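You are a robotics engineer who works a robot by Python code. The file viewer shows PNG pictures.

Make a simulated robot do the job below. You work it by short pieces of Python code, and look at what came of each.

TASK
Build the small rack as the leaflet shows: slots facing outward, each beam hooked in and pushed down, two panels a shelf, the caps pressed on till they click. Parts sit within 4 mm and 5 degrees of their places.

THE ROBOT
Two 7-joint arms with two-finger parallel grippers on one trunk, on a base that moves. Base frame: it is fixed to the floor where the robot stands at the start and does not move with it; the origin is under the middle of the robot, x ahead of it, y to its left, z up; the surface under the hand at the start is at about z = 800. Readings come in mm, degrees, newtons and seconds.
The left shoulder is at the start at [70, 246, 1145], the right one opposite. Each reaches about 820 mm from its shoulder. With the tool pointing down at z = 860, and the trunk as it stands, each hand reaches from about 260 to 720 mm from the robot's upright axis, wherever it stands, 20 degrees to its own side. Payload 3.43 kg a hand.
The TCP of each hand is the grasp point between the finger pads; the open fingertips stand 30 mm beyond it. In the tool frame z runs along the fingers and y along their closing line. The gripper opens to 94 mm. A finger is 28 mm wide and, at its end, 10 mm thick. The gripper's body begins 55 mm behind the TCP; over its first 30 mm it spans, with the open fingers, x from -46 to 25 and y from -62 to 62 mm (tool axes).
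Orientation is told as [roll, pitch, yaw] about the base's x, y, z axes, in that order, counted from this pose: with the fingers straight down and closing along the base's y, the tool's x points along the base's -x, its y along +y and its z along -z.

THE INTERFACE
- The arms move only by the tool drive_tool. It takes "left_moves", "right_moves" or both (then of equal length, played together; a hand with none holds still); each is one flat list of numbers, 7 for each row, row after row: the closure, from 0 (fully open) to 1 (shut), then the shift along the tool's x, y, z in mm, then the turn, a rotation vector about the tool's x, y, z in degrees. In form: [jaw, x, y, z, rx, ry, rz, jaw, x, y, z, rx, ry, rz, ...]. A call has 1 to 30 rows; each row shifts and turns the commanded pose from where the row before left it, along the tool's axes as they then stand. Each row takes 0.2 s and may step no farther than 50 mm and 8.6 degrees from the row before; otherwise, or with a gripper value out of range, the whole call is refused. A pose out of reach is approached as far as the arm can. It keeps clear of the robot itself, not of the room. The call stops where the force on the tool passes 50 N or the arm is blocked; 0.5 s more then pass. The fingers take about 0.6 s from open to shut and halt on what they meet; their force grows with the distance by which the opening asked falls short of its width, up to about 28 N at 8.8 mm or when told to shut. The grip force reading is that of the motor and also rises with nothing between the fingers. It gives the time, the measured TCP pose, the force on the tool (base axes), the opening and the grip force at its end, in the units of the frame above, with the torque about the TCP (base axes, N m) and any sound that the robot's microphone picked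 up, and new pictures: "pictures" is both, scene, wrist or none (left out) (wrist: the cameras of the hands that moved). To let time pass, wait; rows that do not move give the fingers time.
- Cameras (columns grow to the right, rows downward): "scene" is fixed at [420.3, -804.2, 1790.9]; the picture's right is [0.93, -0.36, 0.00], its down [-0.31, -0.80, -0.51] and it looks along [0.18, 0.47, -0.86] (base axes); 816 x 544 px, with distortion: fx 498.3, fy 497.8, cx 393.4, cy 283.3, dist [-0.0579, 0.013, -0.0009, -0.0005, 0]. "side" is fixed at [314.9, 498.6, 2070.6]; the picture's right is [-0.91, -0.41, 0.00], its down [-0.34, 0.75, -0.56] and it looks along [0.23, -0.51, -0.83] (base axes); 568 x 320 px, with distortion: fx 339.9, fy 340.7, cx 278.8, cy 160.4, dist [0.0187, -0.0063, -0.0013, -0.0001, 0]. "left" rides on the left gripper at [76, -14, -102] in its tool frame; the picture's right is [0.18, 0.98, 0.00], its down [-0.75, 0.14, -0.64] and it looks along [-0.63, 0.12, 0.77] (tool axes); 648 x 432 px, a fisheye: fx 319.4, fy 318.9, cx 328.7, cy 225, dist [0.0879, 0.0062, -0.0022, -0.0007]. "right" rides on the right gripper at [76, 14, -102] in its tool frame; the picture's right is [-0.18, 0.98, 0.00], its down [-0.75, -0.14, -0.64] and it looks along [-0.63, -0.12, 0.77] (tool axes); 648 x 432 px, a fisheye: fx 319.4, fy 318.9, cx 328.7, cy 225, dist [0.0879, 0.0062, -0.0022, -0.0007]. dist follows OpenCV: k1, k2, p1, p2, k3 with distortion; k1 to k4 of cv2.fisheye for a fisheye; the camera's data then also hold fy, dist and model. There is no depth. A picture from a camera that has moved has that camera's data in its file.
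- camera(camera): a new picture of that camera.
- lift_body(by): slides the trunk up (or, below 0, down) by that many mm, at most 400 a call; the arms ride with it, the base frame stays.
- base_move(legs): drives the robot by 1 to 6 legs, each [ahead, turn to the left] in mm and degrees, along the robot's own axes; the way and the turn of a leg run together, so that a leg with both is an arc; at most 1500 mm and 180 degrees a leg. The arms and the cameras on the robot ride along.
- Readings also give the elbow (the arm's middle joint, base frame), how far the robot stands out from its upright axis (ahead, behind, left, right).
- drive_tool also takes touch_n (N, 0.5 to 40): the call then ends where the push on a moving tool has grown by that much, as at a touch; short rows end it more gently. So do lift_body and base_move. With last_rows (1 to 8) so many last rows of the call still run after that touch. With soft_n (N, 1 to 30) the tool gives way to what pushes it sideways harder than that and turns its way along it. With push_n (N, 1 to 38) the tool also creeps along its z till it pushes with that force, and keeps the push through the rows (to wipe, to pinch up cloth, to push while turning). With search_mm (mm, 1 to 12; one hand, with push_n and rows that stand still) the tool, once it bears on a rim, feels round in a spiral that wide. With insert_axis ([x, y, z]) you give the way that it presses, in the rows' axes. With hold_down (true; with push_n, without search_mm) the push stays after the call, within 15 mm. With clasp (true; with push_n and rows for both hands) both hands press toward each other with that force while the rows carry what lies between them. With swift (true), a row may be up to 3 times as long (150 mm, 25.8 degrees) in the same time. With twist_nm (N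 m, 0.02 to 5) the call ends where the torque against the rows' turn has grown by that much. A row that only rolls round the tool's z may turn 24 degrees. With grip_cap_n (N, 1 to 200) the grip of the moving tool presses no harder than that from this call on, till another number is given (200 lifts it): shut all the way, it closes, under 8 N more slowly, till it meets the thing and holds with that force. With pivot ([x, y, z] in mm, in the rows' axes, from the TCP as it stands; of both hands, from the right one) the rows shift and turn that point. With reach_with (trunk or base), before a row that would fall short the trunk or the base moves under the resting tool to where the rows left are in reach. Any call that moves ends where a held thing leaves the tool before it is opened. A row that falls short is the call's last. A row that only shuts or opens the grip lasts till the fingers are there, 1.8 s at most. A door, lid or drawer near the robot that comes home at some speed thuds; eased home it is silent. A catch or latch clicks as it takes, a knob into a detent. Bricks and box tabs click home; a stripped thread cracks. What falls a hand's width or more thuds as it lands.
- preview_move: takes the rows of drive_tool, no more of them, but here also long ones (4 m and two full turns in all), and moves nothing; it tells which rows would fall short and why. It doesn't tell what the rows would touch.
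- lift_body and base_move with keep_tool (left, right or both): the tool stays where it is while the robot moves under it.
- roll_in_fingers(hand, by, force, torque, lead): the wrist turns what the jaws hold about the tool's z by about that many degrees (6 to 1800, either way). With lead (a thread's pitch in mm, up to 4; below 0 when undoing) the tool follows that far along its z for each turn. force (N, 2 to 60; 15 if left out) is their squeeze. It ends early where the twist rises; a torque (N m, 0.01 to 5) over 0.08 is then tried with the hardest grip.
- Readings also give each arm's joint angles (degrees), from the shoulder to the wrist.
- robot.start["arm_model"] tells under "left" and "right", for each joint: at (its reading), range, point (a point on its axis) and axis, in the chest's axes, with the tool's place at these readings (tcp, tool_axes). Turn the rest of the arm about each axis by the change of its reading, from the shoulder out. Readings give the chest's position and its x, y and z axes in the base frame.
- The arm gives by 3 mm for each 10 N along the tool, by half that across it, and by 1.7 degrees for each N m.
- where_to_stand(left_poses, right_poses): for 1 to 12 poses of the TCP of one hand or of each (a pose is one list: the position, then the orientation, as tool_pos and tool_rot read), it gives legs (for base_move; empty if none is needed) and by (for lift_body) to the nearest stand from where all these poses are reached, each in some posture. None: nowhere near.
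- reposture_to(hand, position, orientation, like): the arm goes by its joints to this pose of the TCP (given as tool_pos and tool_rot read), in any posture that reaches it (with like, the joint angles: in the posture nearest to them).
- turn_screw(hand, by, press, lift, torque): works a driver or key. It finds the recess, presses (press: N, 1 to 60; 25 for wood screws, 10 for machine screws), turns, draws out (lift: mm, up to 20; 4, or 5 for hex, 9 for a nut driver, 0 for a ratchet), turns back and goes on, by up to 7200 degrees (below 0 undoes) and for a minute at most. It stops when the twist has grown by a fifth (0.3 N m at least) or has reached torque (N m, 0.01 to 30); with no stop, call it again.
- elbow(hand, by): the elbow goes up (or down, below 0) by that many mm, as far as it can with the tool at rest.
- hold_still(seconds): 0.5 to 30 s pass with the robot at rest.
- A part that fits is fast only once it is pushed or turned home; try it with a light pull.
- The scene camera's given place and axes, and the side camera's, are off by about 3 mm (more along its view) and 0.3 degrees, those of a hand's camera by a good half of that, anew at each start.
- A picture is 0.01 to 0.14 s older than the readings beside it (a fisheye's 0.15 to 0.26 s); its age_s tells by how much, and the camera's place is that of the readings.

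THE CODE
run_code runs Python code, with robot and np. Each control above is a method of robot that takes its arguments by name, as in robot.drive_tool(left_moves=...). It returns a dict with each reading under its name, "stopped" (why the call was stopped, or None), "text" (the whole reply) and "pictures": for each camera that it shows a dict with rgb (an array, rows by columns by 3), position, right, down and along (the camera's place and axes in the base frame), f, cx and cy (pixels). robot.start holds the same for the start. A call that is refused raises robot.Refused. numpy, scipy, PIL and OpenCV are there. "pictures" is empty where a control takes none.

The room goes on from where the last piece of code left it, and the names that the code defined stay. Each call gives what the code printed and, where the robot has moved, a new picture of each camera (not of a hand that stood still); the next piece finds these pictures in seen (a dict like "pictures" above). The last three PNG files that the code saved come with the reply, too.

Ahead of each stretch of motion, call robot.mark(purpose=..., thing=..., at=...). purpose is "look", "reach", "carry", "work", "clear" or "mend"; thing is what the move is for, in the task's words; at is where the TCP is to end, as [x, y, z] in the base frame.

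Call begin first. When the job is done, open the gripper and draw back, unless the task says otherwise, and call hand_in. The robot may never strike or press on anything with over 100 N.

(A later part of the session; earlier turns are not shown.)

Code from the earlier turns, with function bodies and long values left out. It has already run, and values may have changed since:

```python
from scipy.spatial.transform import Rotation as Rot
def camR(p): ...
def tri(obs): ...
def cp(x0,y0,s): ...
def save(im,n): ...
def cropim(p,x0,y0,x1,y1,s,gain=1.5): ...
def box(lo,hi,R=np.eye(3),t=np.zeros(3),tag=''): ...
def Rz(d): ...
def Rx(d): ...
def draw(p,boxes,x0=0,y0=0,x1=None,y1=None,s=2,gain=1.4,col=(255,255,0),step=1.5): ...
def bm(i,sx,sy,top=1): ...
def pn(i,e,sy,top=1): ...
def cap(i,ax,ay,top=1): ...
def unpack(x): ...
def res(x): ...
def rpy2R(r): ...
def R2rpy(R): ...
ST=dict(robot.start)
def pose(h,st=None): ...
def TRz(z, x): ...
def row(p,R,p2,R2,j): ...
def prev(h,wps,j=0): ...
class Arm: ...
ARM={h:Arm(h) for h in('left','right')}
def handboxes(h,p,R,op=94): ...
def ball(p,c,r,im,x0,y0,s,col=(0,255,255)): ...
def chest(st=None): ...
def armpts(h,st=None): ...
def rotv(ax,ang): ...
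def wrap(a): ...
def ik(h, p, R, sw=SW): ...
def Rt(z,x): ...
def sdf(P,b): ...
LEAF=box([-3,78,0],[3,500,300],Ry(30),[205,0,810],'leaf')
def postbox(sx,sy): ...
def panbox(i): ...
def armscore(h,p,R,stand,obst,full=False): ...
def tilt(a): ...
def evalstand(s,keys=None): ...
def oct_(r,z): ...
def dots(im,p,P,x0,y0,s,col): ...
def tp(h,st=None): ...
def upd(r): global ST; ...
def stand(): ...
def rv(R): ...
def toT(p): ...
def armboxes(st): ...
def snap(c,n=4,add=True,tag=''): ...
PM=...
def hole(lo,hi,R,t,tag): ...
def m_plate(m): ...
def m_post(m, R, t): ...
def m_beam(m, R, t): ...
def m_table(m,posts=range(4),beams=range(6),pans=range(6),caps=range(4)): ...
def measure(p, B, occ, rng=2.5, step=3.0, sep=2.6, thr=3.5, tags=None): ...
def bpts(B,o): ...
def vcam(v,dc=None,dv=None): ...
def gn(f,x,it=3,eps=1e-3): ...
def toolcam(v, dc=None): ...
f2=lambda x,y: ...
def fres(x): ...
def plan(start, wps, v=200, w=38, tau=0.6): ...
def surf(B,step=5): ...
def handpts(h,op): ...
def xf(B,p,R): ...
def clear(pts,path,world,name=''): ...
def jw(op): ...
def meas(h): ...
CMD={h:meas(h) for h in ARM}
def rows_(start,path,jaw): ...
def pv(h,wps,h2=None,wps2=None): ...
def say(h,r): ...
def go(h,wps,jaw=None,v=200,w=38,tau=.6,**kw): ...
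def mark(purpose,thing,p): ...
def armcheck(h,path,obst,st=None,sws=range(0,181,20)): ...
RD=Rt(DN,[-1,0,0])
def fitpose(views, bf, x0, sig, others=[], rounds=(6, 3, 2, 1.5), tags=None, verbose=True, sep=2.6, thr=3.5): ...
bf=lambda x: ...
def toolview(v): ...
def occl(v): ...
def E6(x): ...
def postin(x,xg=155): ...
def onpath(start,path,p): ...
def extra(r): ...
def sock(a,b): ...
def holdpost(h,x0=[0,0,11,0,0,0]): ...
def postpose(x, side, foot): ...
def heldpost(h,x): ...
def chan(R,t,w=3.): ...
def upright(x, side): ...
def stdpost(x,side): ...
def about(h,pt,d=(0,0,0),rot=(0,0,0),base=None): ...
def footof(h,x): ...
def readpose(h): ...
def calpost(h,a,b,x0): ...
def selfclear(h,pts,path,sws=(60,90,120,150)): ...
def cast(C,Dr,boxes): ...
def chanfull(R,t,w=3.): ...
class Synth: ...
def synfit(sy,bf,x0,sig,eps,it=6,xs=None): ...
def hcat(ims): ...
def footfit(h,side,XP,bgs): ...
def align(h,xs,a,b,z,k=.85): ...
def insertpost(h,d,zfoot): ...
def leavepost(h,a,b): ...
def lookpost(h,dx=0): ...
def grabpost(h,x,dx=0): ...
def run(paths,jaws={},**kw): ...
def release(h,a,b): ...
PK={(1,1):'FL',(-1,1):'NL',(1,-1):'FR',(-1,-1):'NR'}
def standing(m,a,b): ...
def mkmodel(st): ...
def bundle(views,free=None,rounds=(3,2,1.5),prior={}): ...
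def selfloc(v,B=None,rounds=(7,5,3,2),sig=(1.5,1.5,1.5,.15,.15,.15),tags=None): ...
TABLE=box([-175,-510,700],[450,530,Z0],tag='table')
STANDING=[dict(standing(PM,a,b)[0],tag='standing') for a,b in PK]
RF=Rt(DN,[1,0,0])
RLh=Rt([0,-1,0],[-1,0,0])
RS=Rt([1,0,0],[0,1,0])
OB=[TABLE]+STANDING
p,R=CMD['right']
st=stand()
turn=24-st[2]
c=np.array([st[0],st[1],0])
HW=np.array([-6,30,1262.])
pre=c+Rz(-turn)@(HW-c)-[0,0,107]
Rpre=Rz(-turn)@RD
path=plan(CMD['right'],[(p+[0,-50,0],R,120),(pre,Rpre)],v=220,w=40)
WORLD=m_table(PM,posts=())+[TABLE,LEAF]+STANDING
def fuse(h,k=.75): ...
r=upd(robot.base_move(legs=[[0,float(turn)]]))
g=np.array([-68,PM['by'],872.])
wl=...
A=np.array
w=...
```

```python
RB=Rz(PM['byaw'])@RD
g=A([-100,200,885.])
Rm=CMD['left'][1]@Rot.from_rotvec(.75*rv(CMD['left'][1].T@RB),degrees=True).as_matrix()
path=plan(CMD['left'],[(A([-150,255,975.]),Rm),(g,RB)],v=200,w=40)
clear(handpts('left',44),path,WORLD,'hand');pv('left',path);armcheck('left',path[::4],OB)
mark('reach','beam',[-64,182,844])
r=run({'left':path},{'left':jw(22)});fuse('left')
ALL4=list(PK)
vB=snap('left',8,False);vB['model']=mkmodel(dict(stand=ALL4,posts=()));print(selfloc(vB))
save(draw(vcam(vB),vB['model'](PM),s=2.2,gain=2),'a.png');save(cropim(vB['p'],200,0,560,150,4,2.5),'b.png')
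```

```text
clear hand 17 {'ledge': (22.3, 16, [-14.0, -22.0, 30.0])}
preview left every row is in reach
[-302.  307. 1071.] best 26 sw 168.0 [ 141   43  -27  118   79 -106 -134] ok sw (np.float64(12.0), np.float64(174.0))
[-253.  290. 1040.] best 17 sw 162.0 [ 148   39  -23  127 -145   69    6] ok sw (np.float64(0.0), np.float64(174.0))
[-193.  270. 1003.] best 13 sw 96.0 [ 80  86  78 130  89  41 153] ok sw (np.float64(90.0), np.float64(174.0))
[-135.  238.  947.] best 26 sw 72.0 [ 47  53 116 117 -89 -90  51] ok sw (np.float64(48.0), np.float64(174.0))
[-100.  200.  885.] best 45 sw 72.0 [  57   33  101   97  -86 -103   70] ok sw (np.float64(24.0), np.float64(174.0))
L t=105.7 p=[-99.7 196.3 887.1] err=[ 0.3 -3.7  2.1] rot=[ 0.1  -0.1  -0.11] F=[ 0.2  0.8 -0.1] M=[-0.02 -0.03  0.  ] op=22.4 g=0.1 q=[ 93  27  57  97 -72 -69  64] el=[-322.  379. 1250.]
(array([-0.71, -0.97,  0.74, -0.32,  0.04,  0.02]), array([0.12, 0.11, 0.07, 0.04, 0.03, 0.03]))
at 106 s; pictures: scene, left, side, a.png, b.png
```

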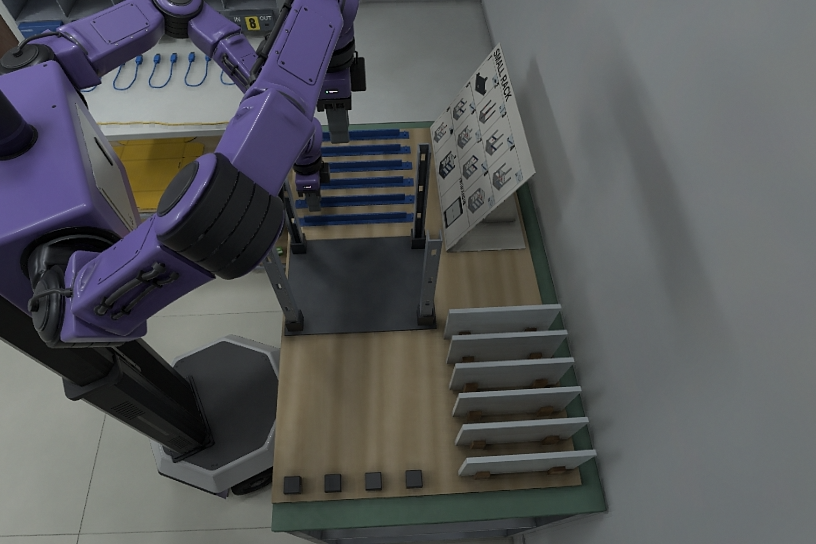

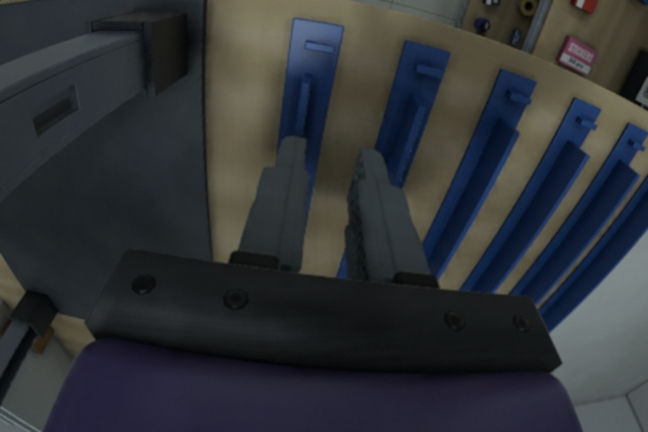

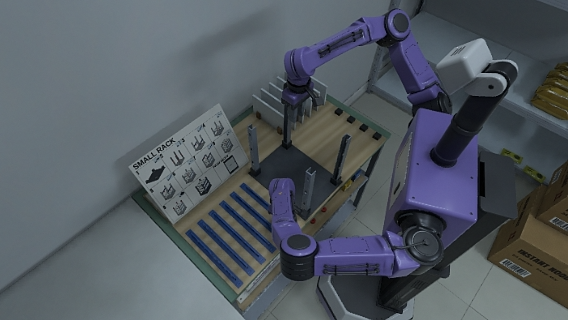

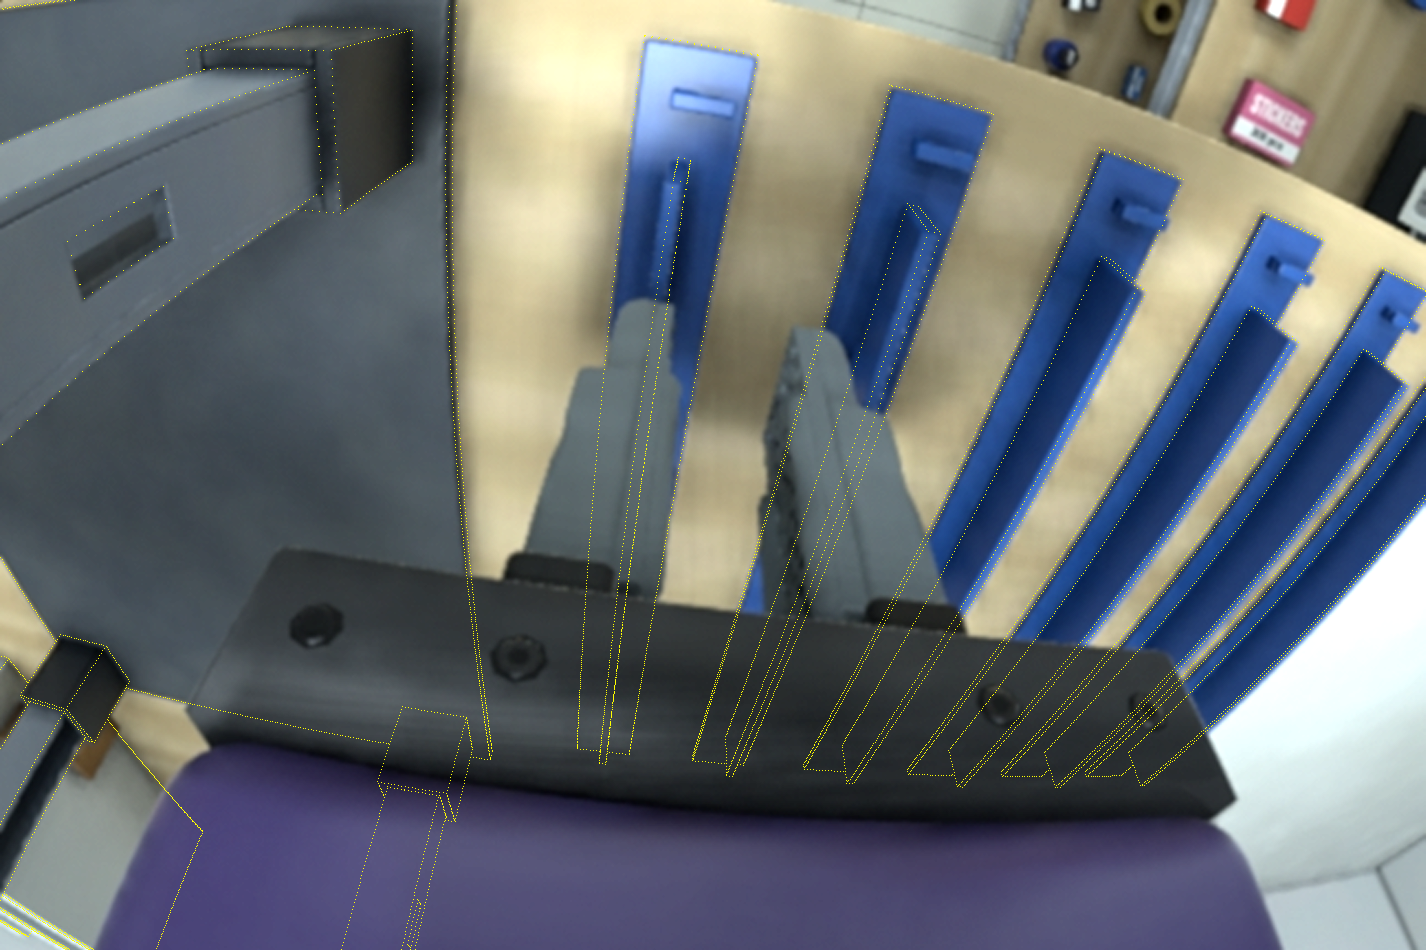

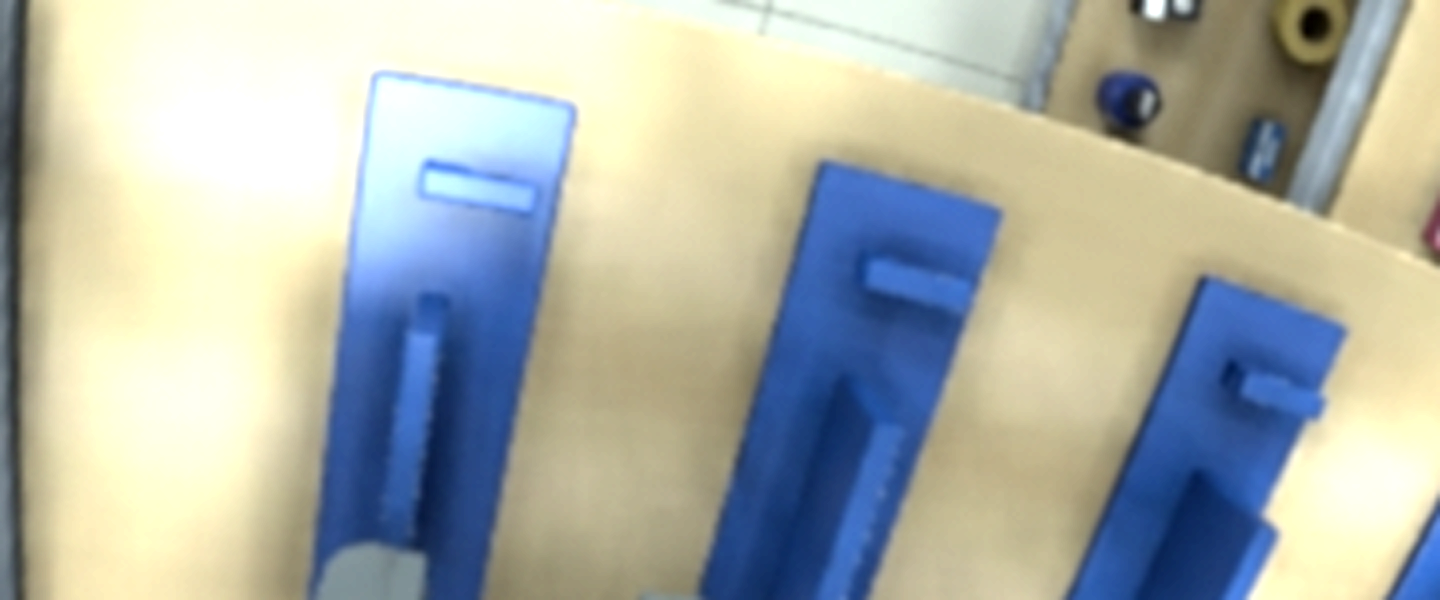

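```python
cB=vcam(vB);bb=cp(200,0,4)
def beamcam(i):
    q=dict(cB);Rb=Rz(PM['byaw']);t=Rb@[PM['bx'],PM['by']+i*PM['bp'],PM['z0']]
    q['position']=Rb.T@(cB['position']-t)
    for k in('right','down','along'): q[k]=Rb.T@cB[k]
    return q
save(cropim(vB['p'],485,60,648,190,9,2.2),'c.png')
for n,o in dict(hookTopNear=[(0,(425,170)),(1,(873,261)),(2,(1247,374))],hookTopFar=[(0,(422,194)),(1,(866,285)),(2,(1239,396))],hookTipNear=[(0,(535,187)),(1,(972,283)),(2,(1326,397))],hookTipFar=[(0,(532,212)),(1,(965,309)),(2,(1316,420))],
  ledgeTopUp=[(0,(411,328)),(1,(884,424)),(2,(1262,524))],ledgeTopLow=[(0,(440,333)),(1,(907,430)),(2,(1279,533))],ledgeRootUp=[(0,(421,294)),(1,(848,377)),(2,(1198,474))],stemRoot=[(0,(427,160)),(1,(862,250)),(2,(1229,362))]).items():
    print(n,*tri([(beamcam(i),A(bb(*uv))) for i,uv in o]))
```

```text
hookTopNear [-141.07   -4.18    8.7 ] [array([-0. , -0.3]), array([0. , 0.3]), array([-0.1, -0. ])]
hookTopFar [-137.89   -4.12    8.91] [array([-0.1,  0. ]), array([0.2, 0.3]), array([-0.1, -0.3])]
hookTipNear [-141.67    9.44    9.41] [array([ 0. , -0.8]), array([0.1, 0.5]), array([-0.2,  0.2])]
hookTipFar [-138.19    9.7     9.25] [array([-0. , -0.2]), array([0. , 0.3]), array([-0. , -0.1])]
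ledgeTopUp [-124.89   -2.23   25.06] [array([0.4, 0.3]), array([-0.8, -0.6]), array([0.4, 0.3])]
ledgeTopLow [-124.6     1.15   24.74] [array([0.2, 0.6]), array([-0.6, -0.3]), array([ 0.5, -0.3])]
ledgeRootUp [-124.27   -2.12    5.03] [array([0.4, 0.1]), array([-1. ,  0.2]), array([ 0.6, -0.2])]
stemRoot [-141.3    -4.34    3.26] [array([-0.1,  0.1]), array([0.1, 0.3]), array([ 0. , -0.4])]
at 106 s; pictures: c.png
```

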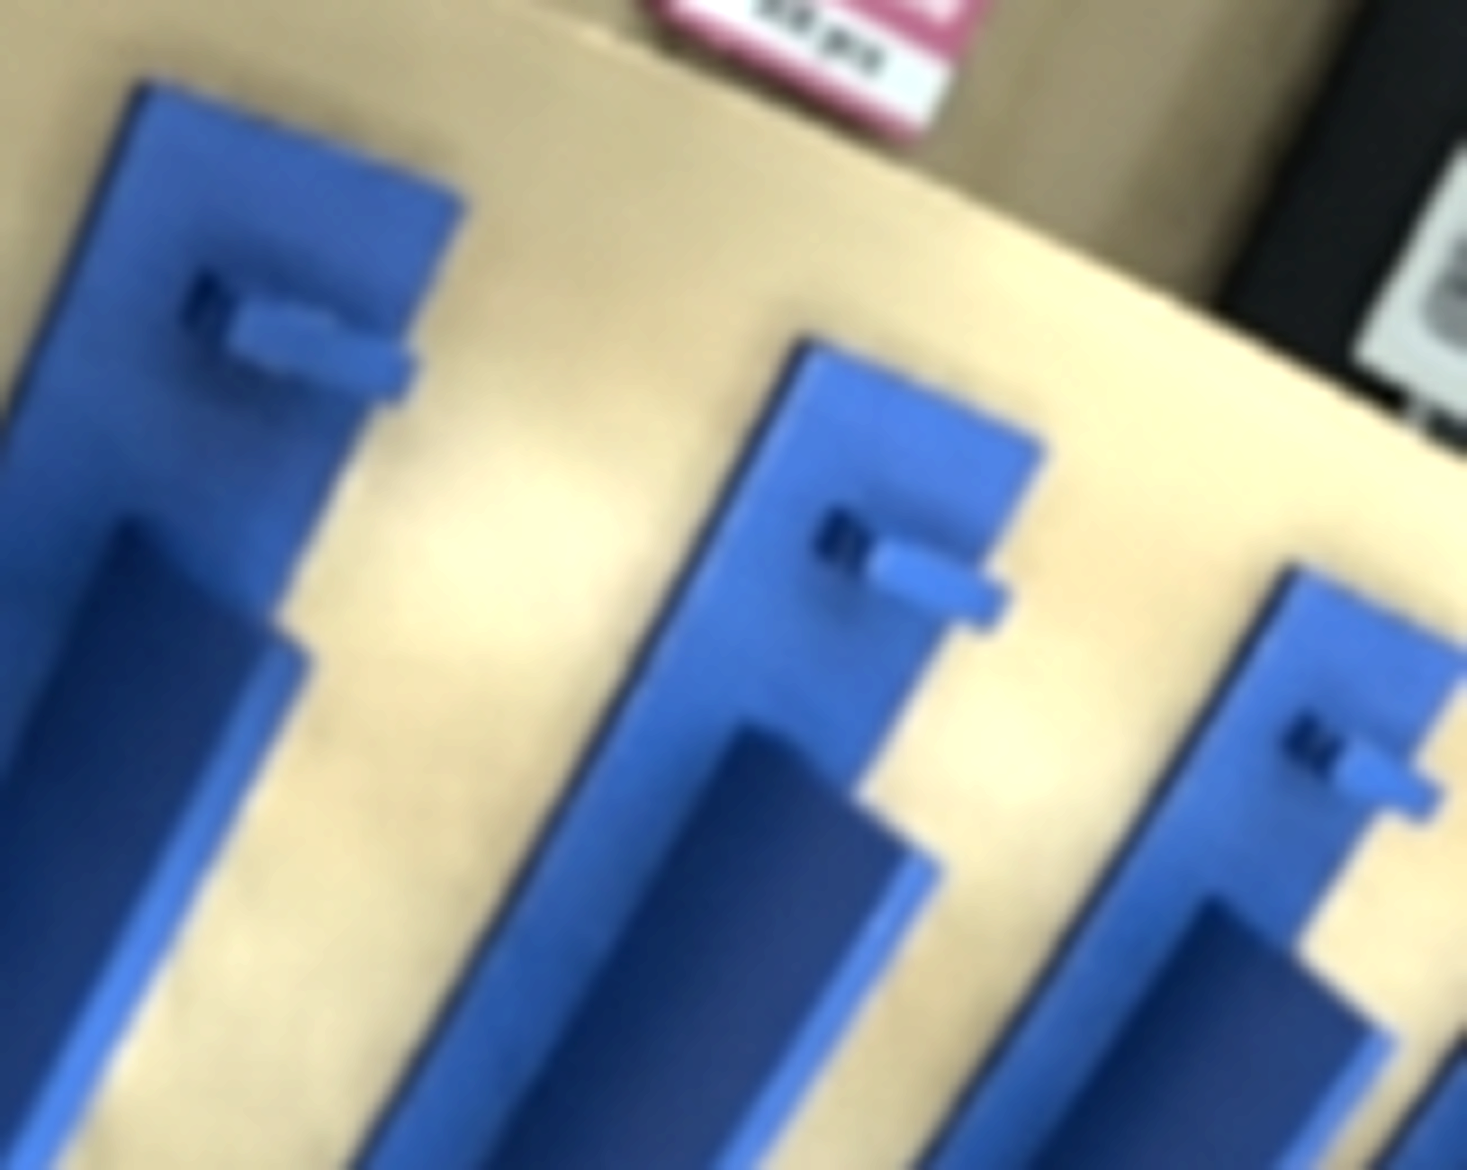

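```python
PM.update(fy=-.5,ft=3.2,fh=24.8)
def m_beam(m,R,t,hooks=True):
    B=[box([-m['bl']/2,-m['bw']/2,0],[m['bl']/2,m['bw']/2,m['bt']],R,t,'web'),box([-m['fl']/2,m['fy']-m['ft']/2,m['bt']],[m['fl']/2,m['fy']+m['ft']/2,m['fh']],R,t,'ledge')]
    for s in(-140,140): B+=[box([s-1.8,-4.2,6.7],[s+1.8,9.7,9.2],R,t,'hook'),dict(box([s-1.8,-4.2,3],[s+1.8,.5,6.7],R,t,'stem'),skip=True)]
    return B
def truepose(v):
    c=vcam(v);tc=toolcam(v);R=camR(c).T@camR(tc);return c['position']-R@tc['position'],R
def lying(i): Rb=Rz(PM['byaw']);return Rb@[PM['bx'],PM['by']+i*PM['bp'],PM['z0']],Rb
print(truepose(vB)[0],readpose('left')[0],rv(truepose(vB)[1]@readpose('left')[1].T))
pt,Rt_=truepose(vB);CMD['left']=(pt,Rot.from_matrix([Rt_,readpose('left')[1]]).mean().as_matrix())
t,Rb=lying(0);g=t+Rb@[-57,-.5,34.5]
path=plan(CMD['left'],[(g+[0,0,26],RB,120),(g,RB,60)],tau=.35)
clear(handpts('left',22),path,m_table(PM,posts=())+STANDING)
r=run({'left':path});fuse('left',.5)
RBL=np.diag([-1.,1,-1])
def beamin(x,R0_,g0): 
    # beam in a tool frame: g0 is the beam point nominally at the TCP
    R=E6(x)@R0_;return R,x[:3]-R@np.array(g0,float)
GL=[-57,-.5,34.5]
v=snap('left',5,False);tv=toolview(v)
xl=fitpose([tv],lambda x:m_beam(PM,*beamin(x,RBL,GL)),np.zeros(6),[2,2,1,.3,.3,.5],rounds=(4,3,2,1.5))
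save(draw(vcam(tv),m_beam(PM,*beamin(xl,RBL,GL)),230,0,450,290,4,2.5),'a.png')
```

```text
[-99.77 197.36 887.02] [-99.87 197.15 887.49] [ 0.1  -0.25 -0.01]
clear  6 {'ledge': (8.9, 2, [14.0, -11.0, 30.0]), 'standing': (22.6, 0, [25.0, -62.0, -72.0]), 'web': (1.5, 5, [-14.0, -11.0, 30.0])}
L t=107.3 p=[-63.1 182.8 843.1] err=[ 0.7  1.1 -0.4] rot=[-0.1   0.   -0.21] F=[-1.4  1.   3.5] M=[-0.01 -0.    0.01] op=22.4 g=0.0 q=[ 86  18  58  82 -72 -67  59] el=[-294.  346. 1214.]
fit [ 0.01 -1.24 -0.15 -0.11  0.05 -0.22] +- [2.   0.1  0.41 0.14 0.29 0.1 ] n [210] med 0.10
at 107 s; pictures: scene, left, side, a.png
```

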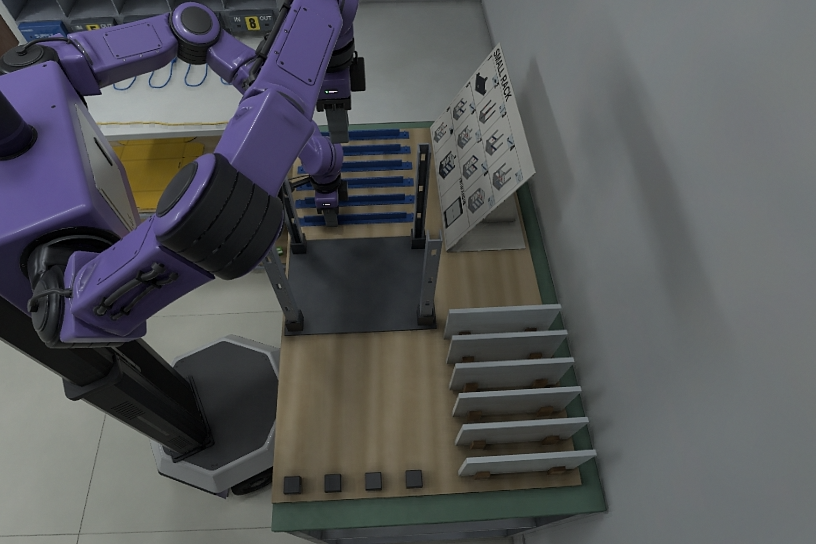

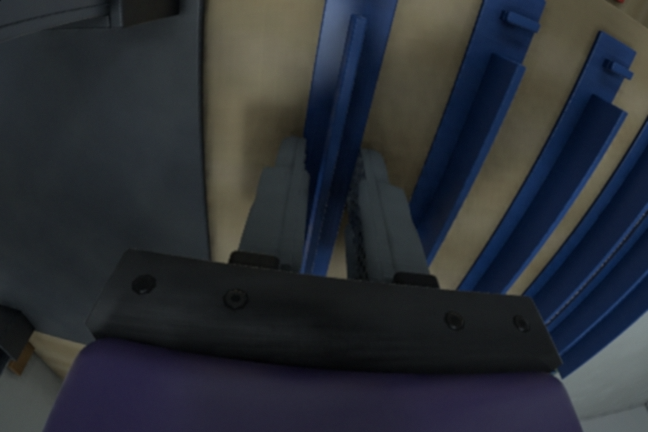

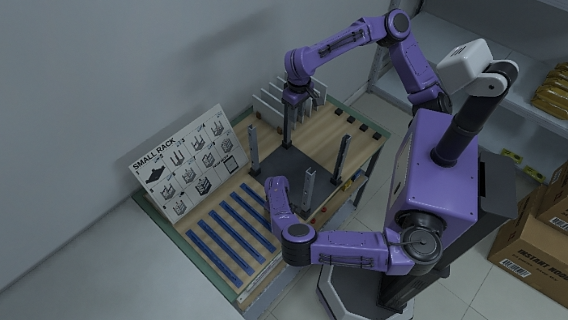

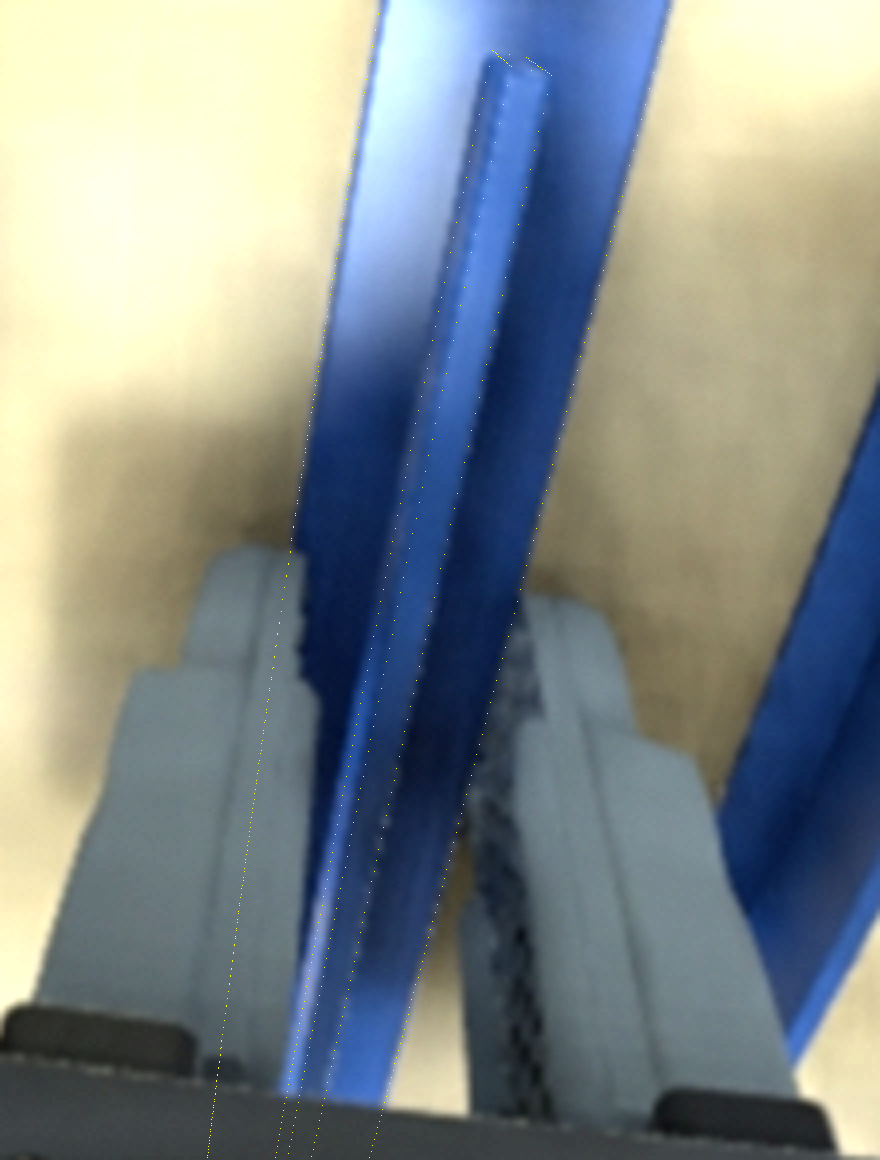

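```python
p,R=CMD['left'];g2=p+[0,-1.1,1.6]
r=run({'left':[(g2,R),(g2,R)]},{'left':[jw(22),1.]});fuse('left',.5)
v=snap('left',5,False);tv=toolview(v)
xl=fitpose([tv],lambda x:m_beam(PM,*beamin(x,RBL,GL)),A([-.5,0,1.5,0,0,0]),[2,2,1,.3,.3,.5],rounds=(4,3,2,1.5))
save(draw(vcam(tv),m_beam(PM,*beamin(xl,RBL,GL)),230,0,450,290,4,2.5),'a.png')
```

```text
L t=107.9 p=[-62.1 182.  842. ] err=[ 1.4  0.8 -2.7] rot=[-0.11  0.19  0.37] F=[-0.   0.3  1.2] M=[ 0.    0.02 -0.06] op=3.5 g=28.1 q=[ 86  17  58  82 -72 -67  60] el=[-293.  345. 1215.]
fit [-0.49  0.72  0.49 -0.06  0.07  0.3 ] +- [2.   0.13 0.43 0.15 0.29 0.13] n [158] med 0.10
at 108 s; pictures: scene, left, side, a.png
```

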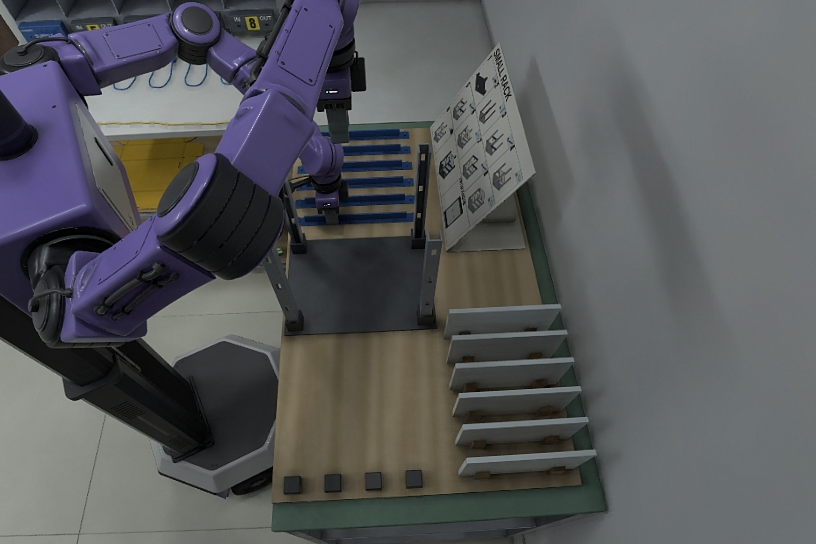

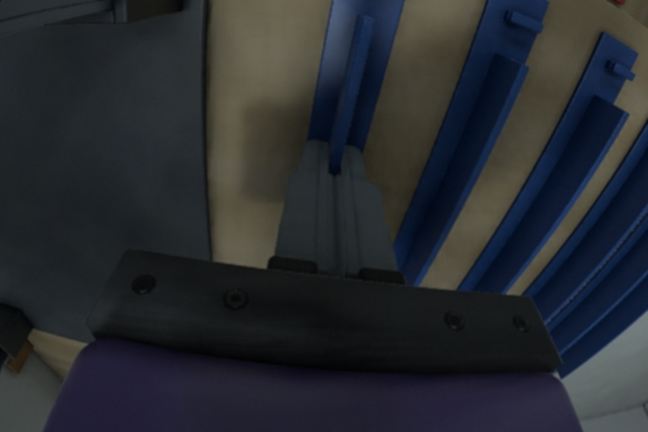

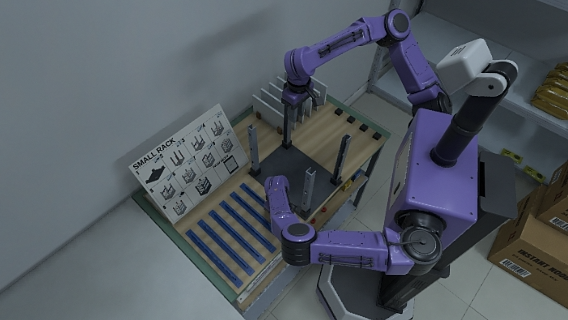

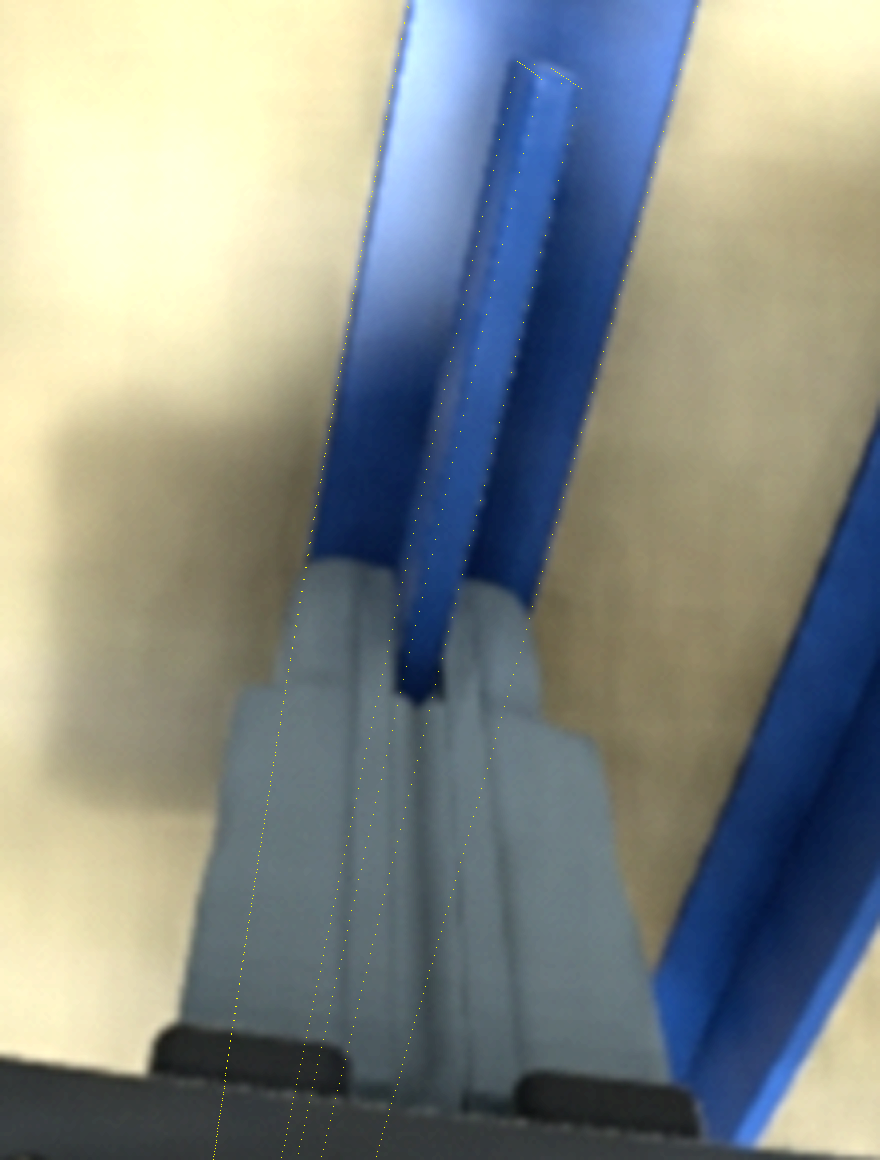

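```python
p,R=CMD['left'];HB=A([-6,30,1172.])  # middle of the web's back at the hand-over
RBH=np.stack([[1,0,0],[0,0,-1.],[0,1,0]],1)  # beam axes there: along X, down, inward +Y
def lefthand(xl):
    Rb,tb=beamin(xl,RBL,GL);R=RBH@Rb.T;return HB-R@tb,R
hp,hR=lefthand(A([-.5,0,.5,0,0,0]))
mark('carry','beam',hp)
r=go('left',[(p+[0,3,70],R)],v=130,tau=.4)
v=snap('left',5,False);tv=toolview(v)
xl=fitpose([tv],lambda x:m_beam(PM,*beamin(x,RBL,GL)),A([-.5,0,.5,0,0,0]),[2,2,1,.3,1,.5],rounds=(4,3,2,1.5))
save(draw(vcam(tv),m_beam(PM,*beamin(xl,RBL,GL)),230,0,450,290,4,2.5),'a.png')
fuse('left')
p,R=CMD['left']
path=plan(CMD['left'],[(A([p[0],205,1120.]),Rx(-45)@R),(hp+[0,70,8],Rx(-80)@R),(hp,hR,120)],v=220,w=40)
WORLD=m_table(PM,posts=(),beams=range(1,6))+[TABLE,LEAF]+STANDING
RH=[dict(b,tag='righthand') for b in handboxes('right',*CMD['right'],26)]
clear(handpts('left',4),path,WORLD+RH,'hand');clear(surf(m_beam(PM,*beamin(xl,RBL,GL))),path,WORLD+RH,'beam');pv('left',path);armcheck('left',path[::4],OB)
```

```text
L t=109.3 p=[-62.  185.8 914.8] err=[1.1 1.3 1.4] rot=[-0.06  0.21  0.2 ] F=[ 0.3  0.1 -0.9] M=[-0.    0.1   0.01] op=3.5 g=27.9 q=[ 94  22  61  90 -65 -74  63] el=[-307.  362. 1254.]
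fit [-0.4   0.67  0.81 -0.31  1.   -0.25] +- [0.17 0.13 0.53 0.13 0.55 0.12] n [182] med 0.10
clear hand 16 {}
clear beam 16 {'standing': (18.7, 9, [-209.0, 15.0, 39.0])}
preview left every row is in reach
[-63. 186. 921.] best 51 sw 84.0 [ 72  28  89  91 -75 -97  69] ok sw (np.float64(24.0), np.float64(174.0))
[ -63.  197. 1042.] best 51 sw 90.0 [ 86  40  89  92 -42 -88  50] ok sw (np.float64(36.0), np.float64(174.0))
[ -63.  176. 1145.] best 55 sw 90.0 [ 89  43  90  88  -7 -86  35] ok sw (np.float64(42.0), np.float64(174.0))
[ -64.  101. 1177.] best 52 sw 90.0 [ 84  40  88  92  13 -73  17] ok sw (np.float64(36.0), np.float64(174.0))
at 109 s; pictures: scene, left, side, a.png
```

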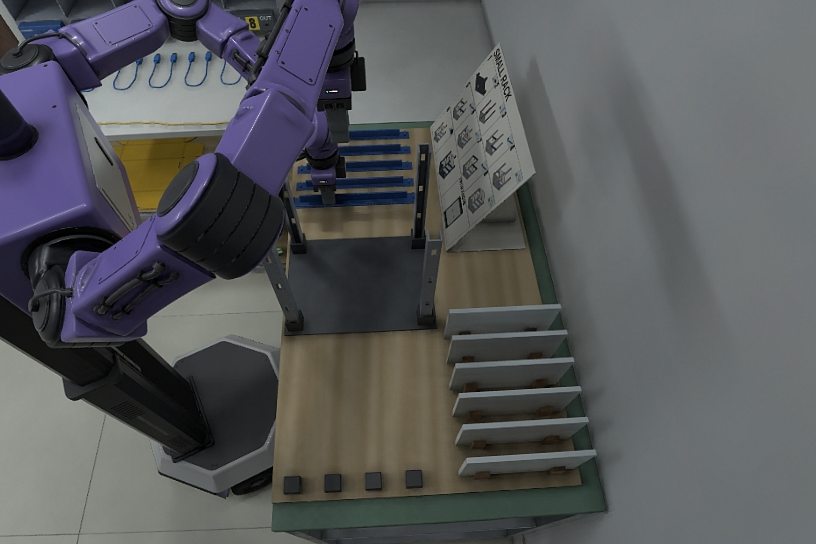

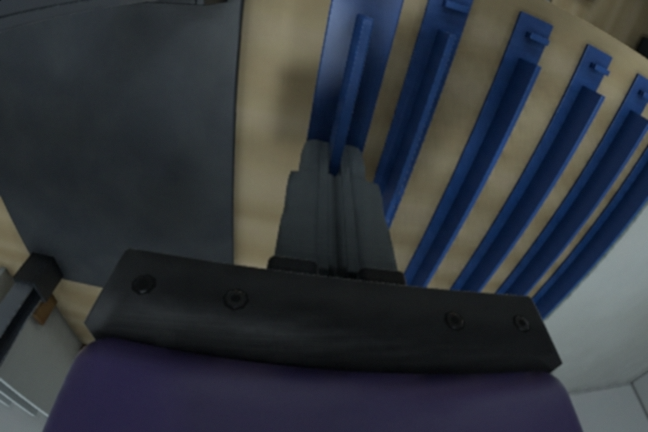

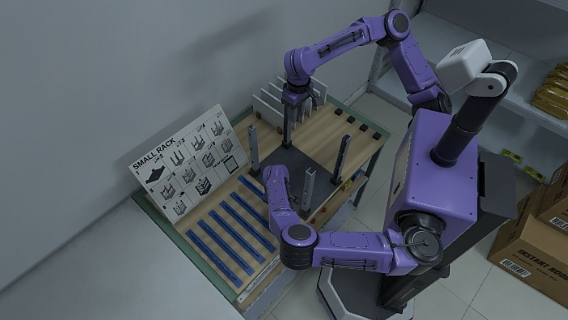

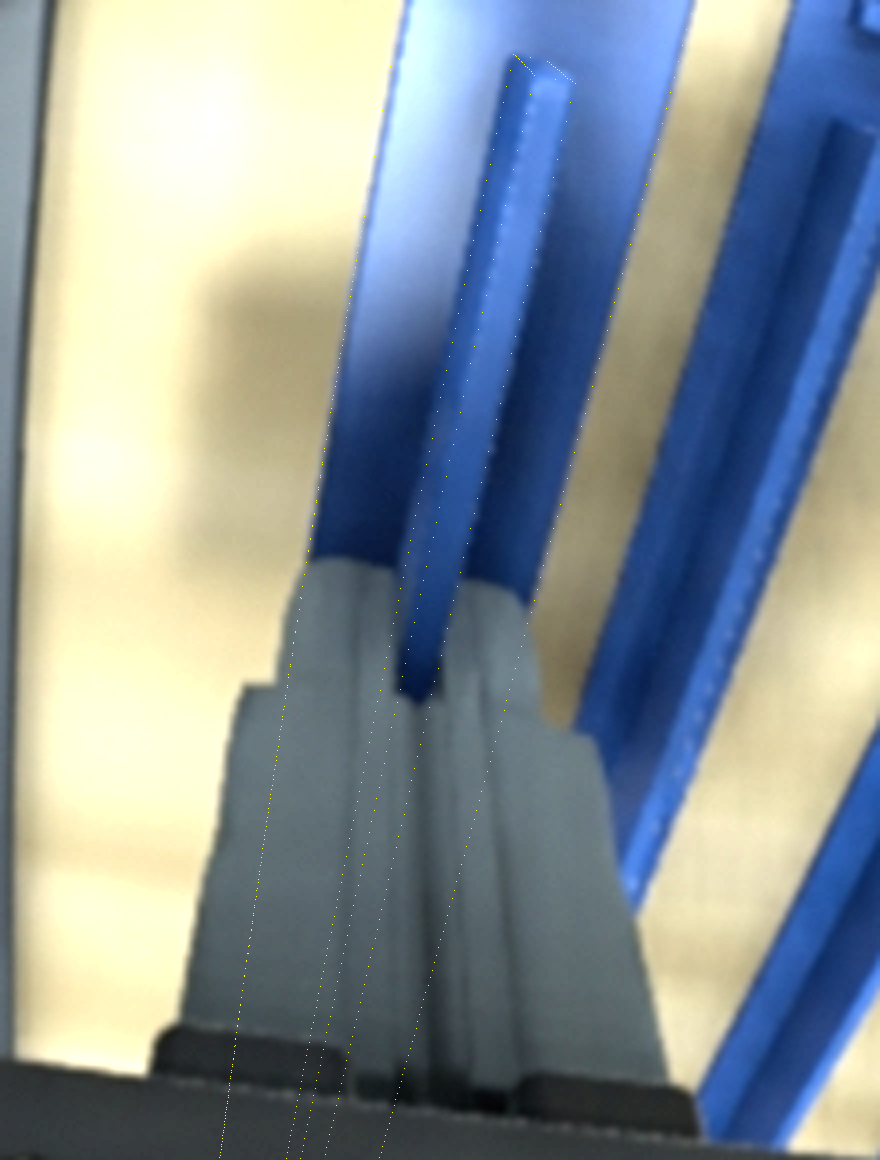

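```python
PM.update(fy=-1.,ft=4.,fh=25.);GL=[-57,-1,34.5]
r=run({'left':path});fuse('left')
vR=snap('right',6,False);vS=snap('scene',6,False);vD=snap('side',6,False);vL=snap('left',5,False)
xl=fitpose([toolview(vL)],lambda x:m_beam(PM,*beamin(x,RBL,GL)),A([-.5,0,.5,0,0,0]),[2,1,1,.3,.5,.5],rounds=(4,3,2,1.5))
def beamworld(h,x,R0_,g0):
    Rb,tb=beamin(x,R0_,g0);p,R=CMD[h];return R@Rb,p+R@tb
Rb,tb=beamworld('left',xl,RBL,GL);print(tb,rv(Rb@RBH.T))
B=m_beam(PM,Rb,tb)
save(draw(vcam(vR),B+STANDING,200,0,460,290,4,2.2),'a.png');save(draw(vcam(vS),B+STANDING,250,120,450,220,7,2.2),'b.png');save(draw(vcam(vD),B+STANDING,235,90,345,190,10,2.2),'c.png')
```

```text
L t=112.9 p=[ -62.5   65.2 1172.1] err=[ 1.   0.2 -0.4] rot=[-0.   0.  -0.1] F=[-0.3  0.3 -0.7] M=[ 0.    0.05 -0.02] op=3.5 g=27.9 q=[ 75  36  97  93   7 -69  17] el=[-361.  404. 1190.]
fit [-0.6   0.86  2.88  0.62 -0.58  0.29] +- [2.   0.11 0.48 0.12 0.44 0.11] n [216] med 0.12
[  -5.54   28.7  1171.8 ] [-0.6  -0.29  0.49]
at 113 s; pictures: scene, left, side, a.png, b.png, c.png
```

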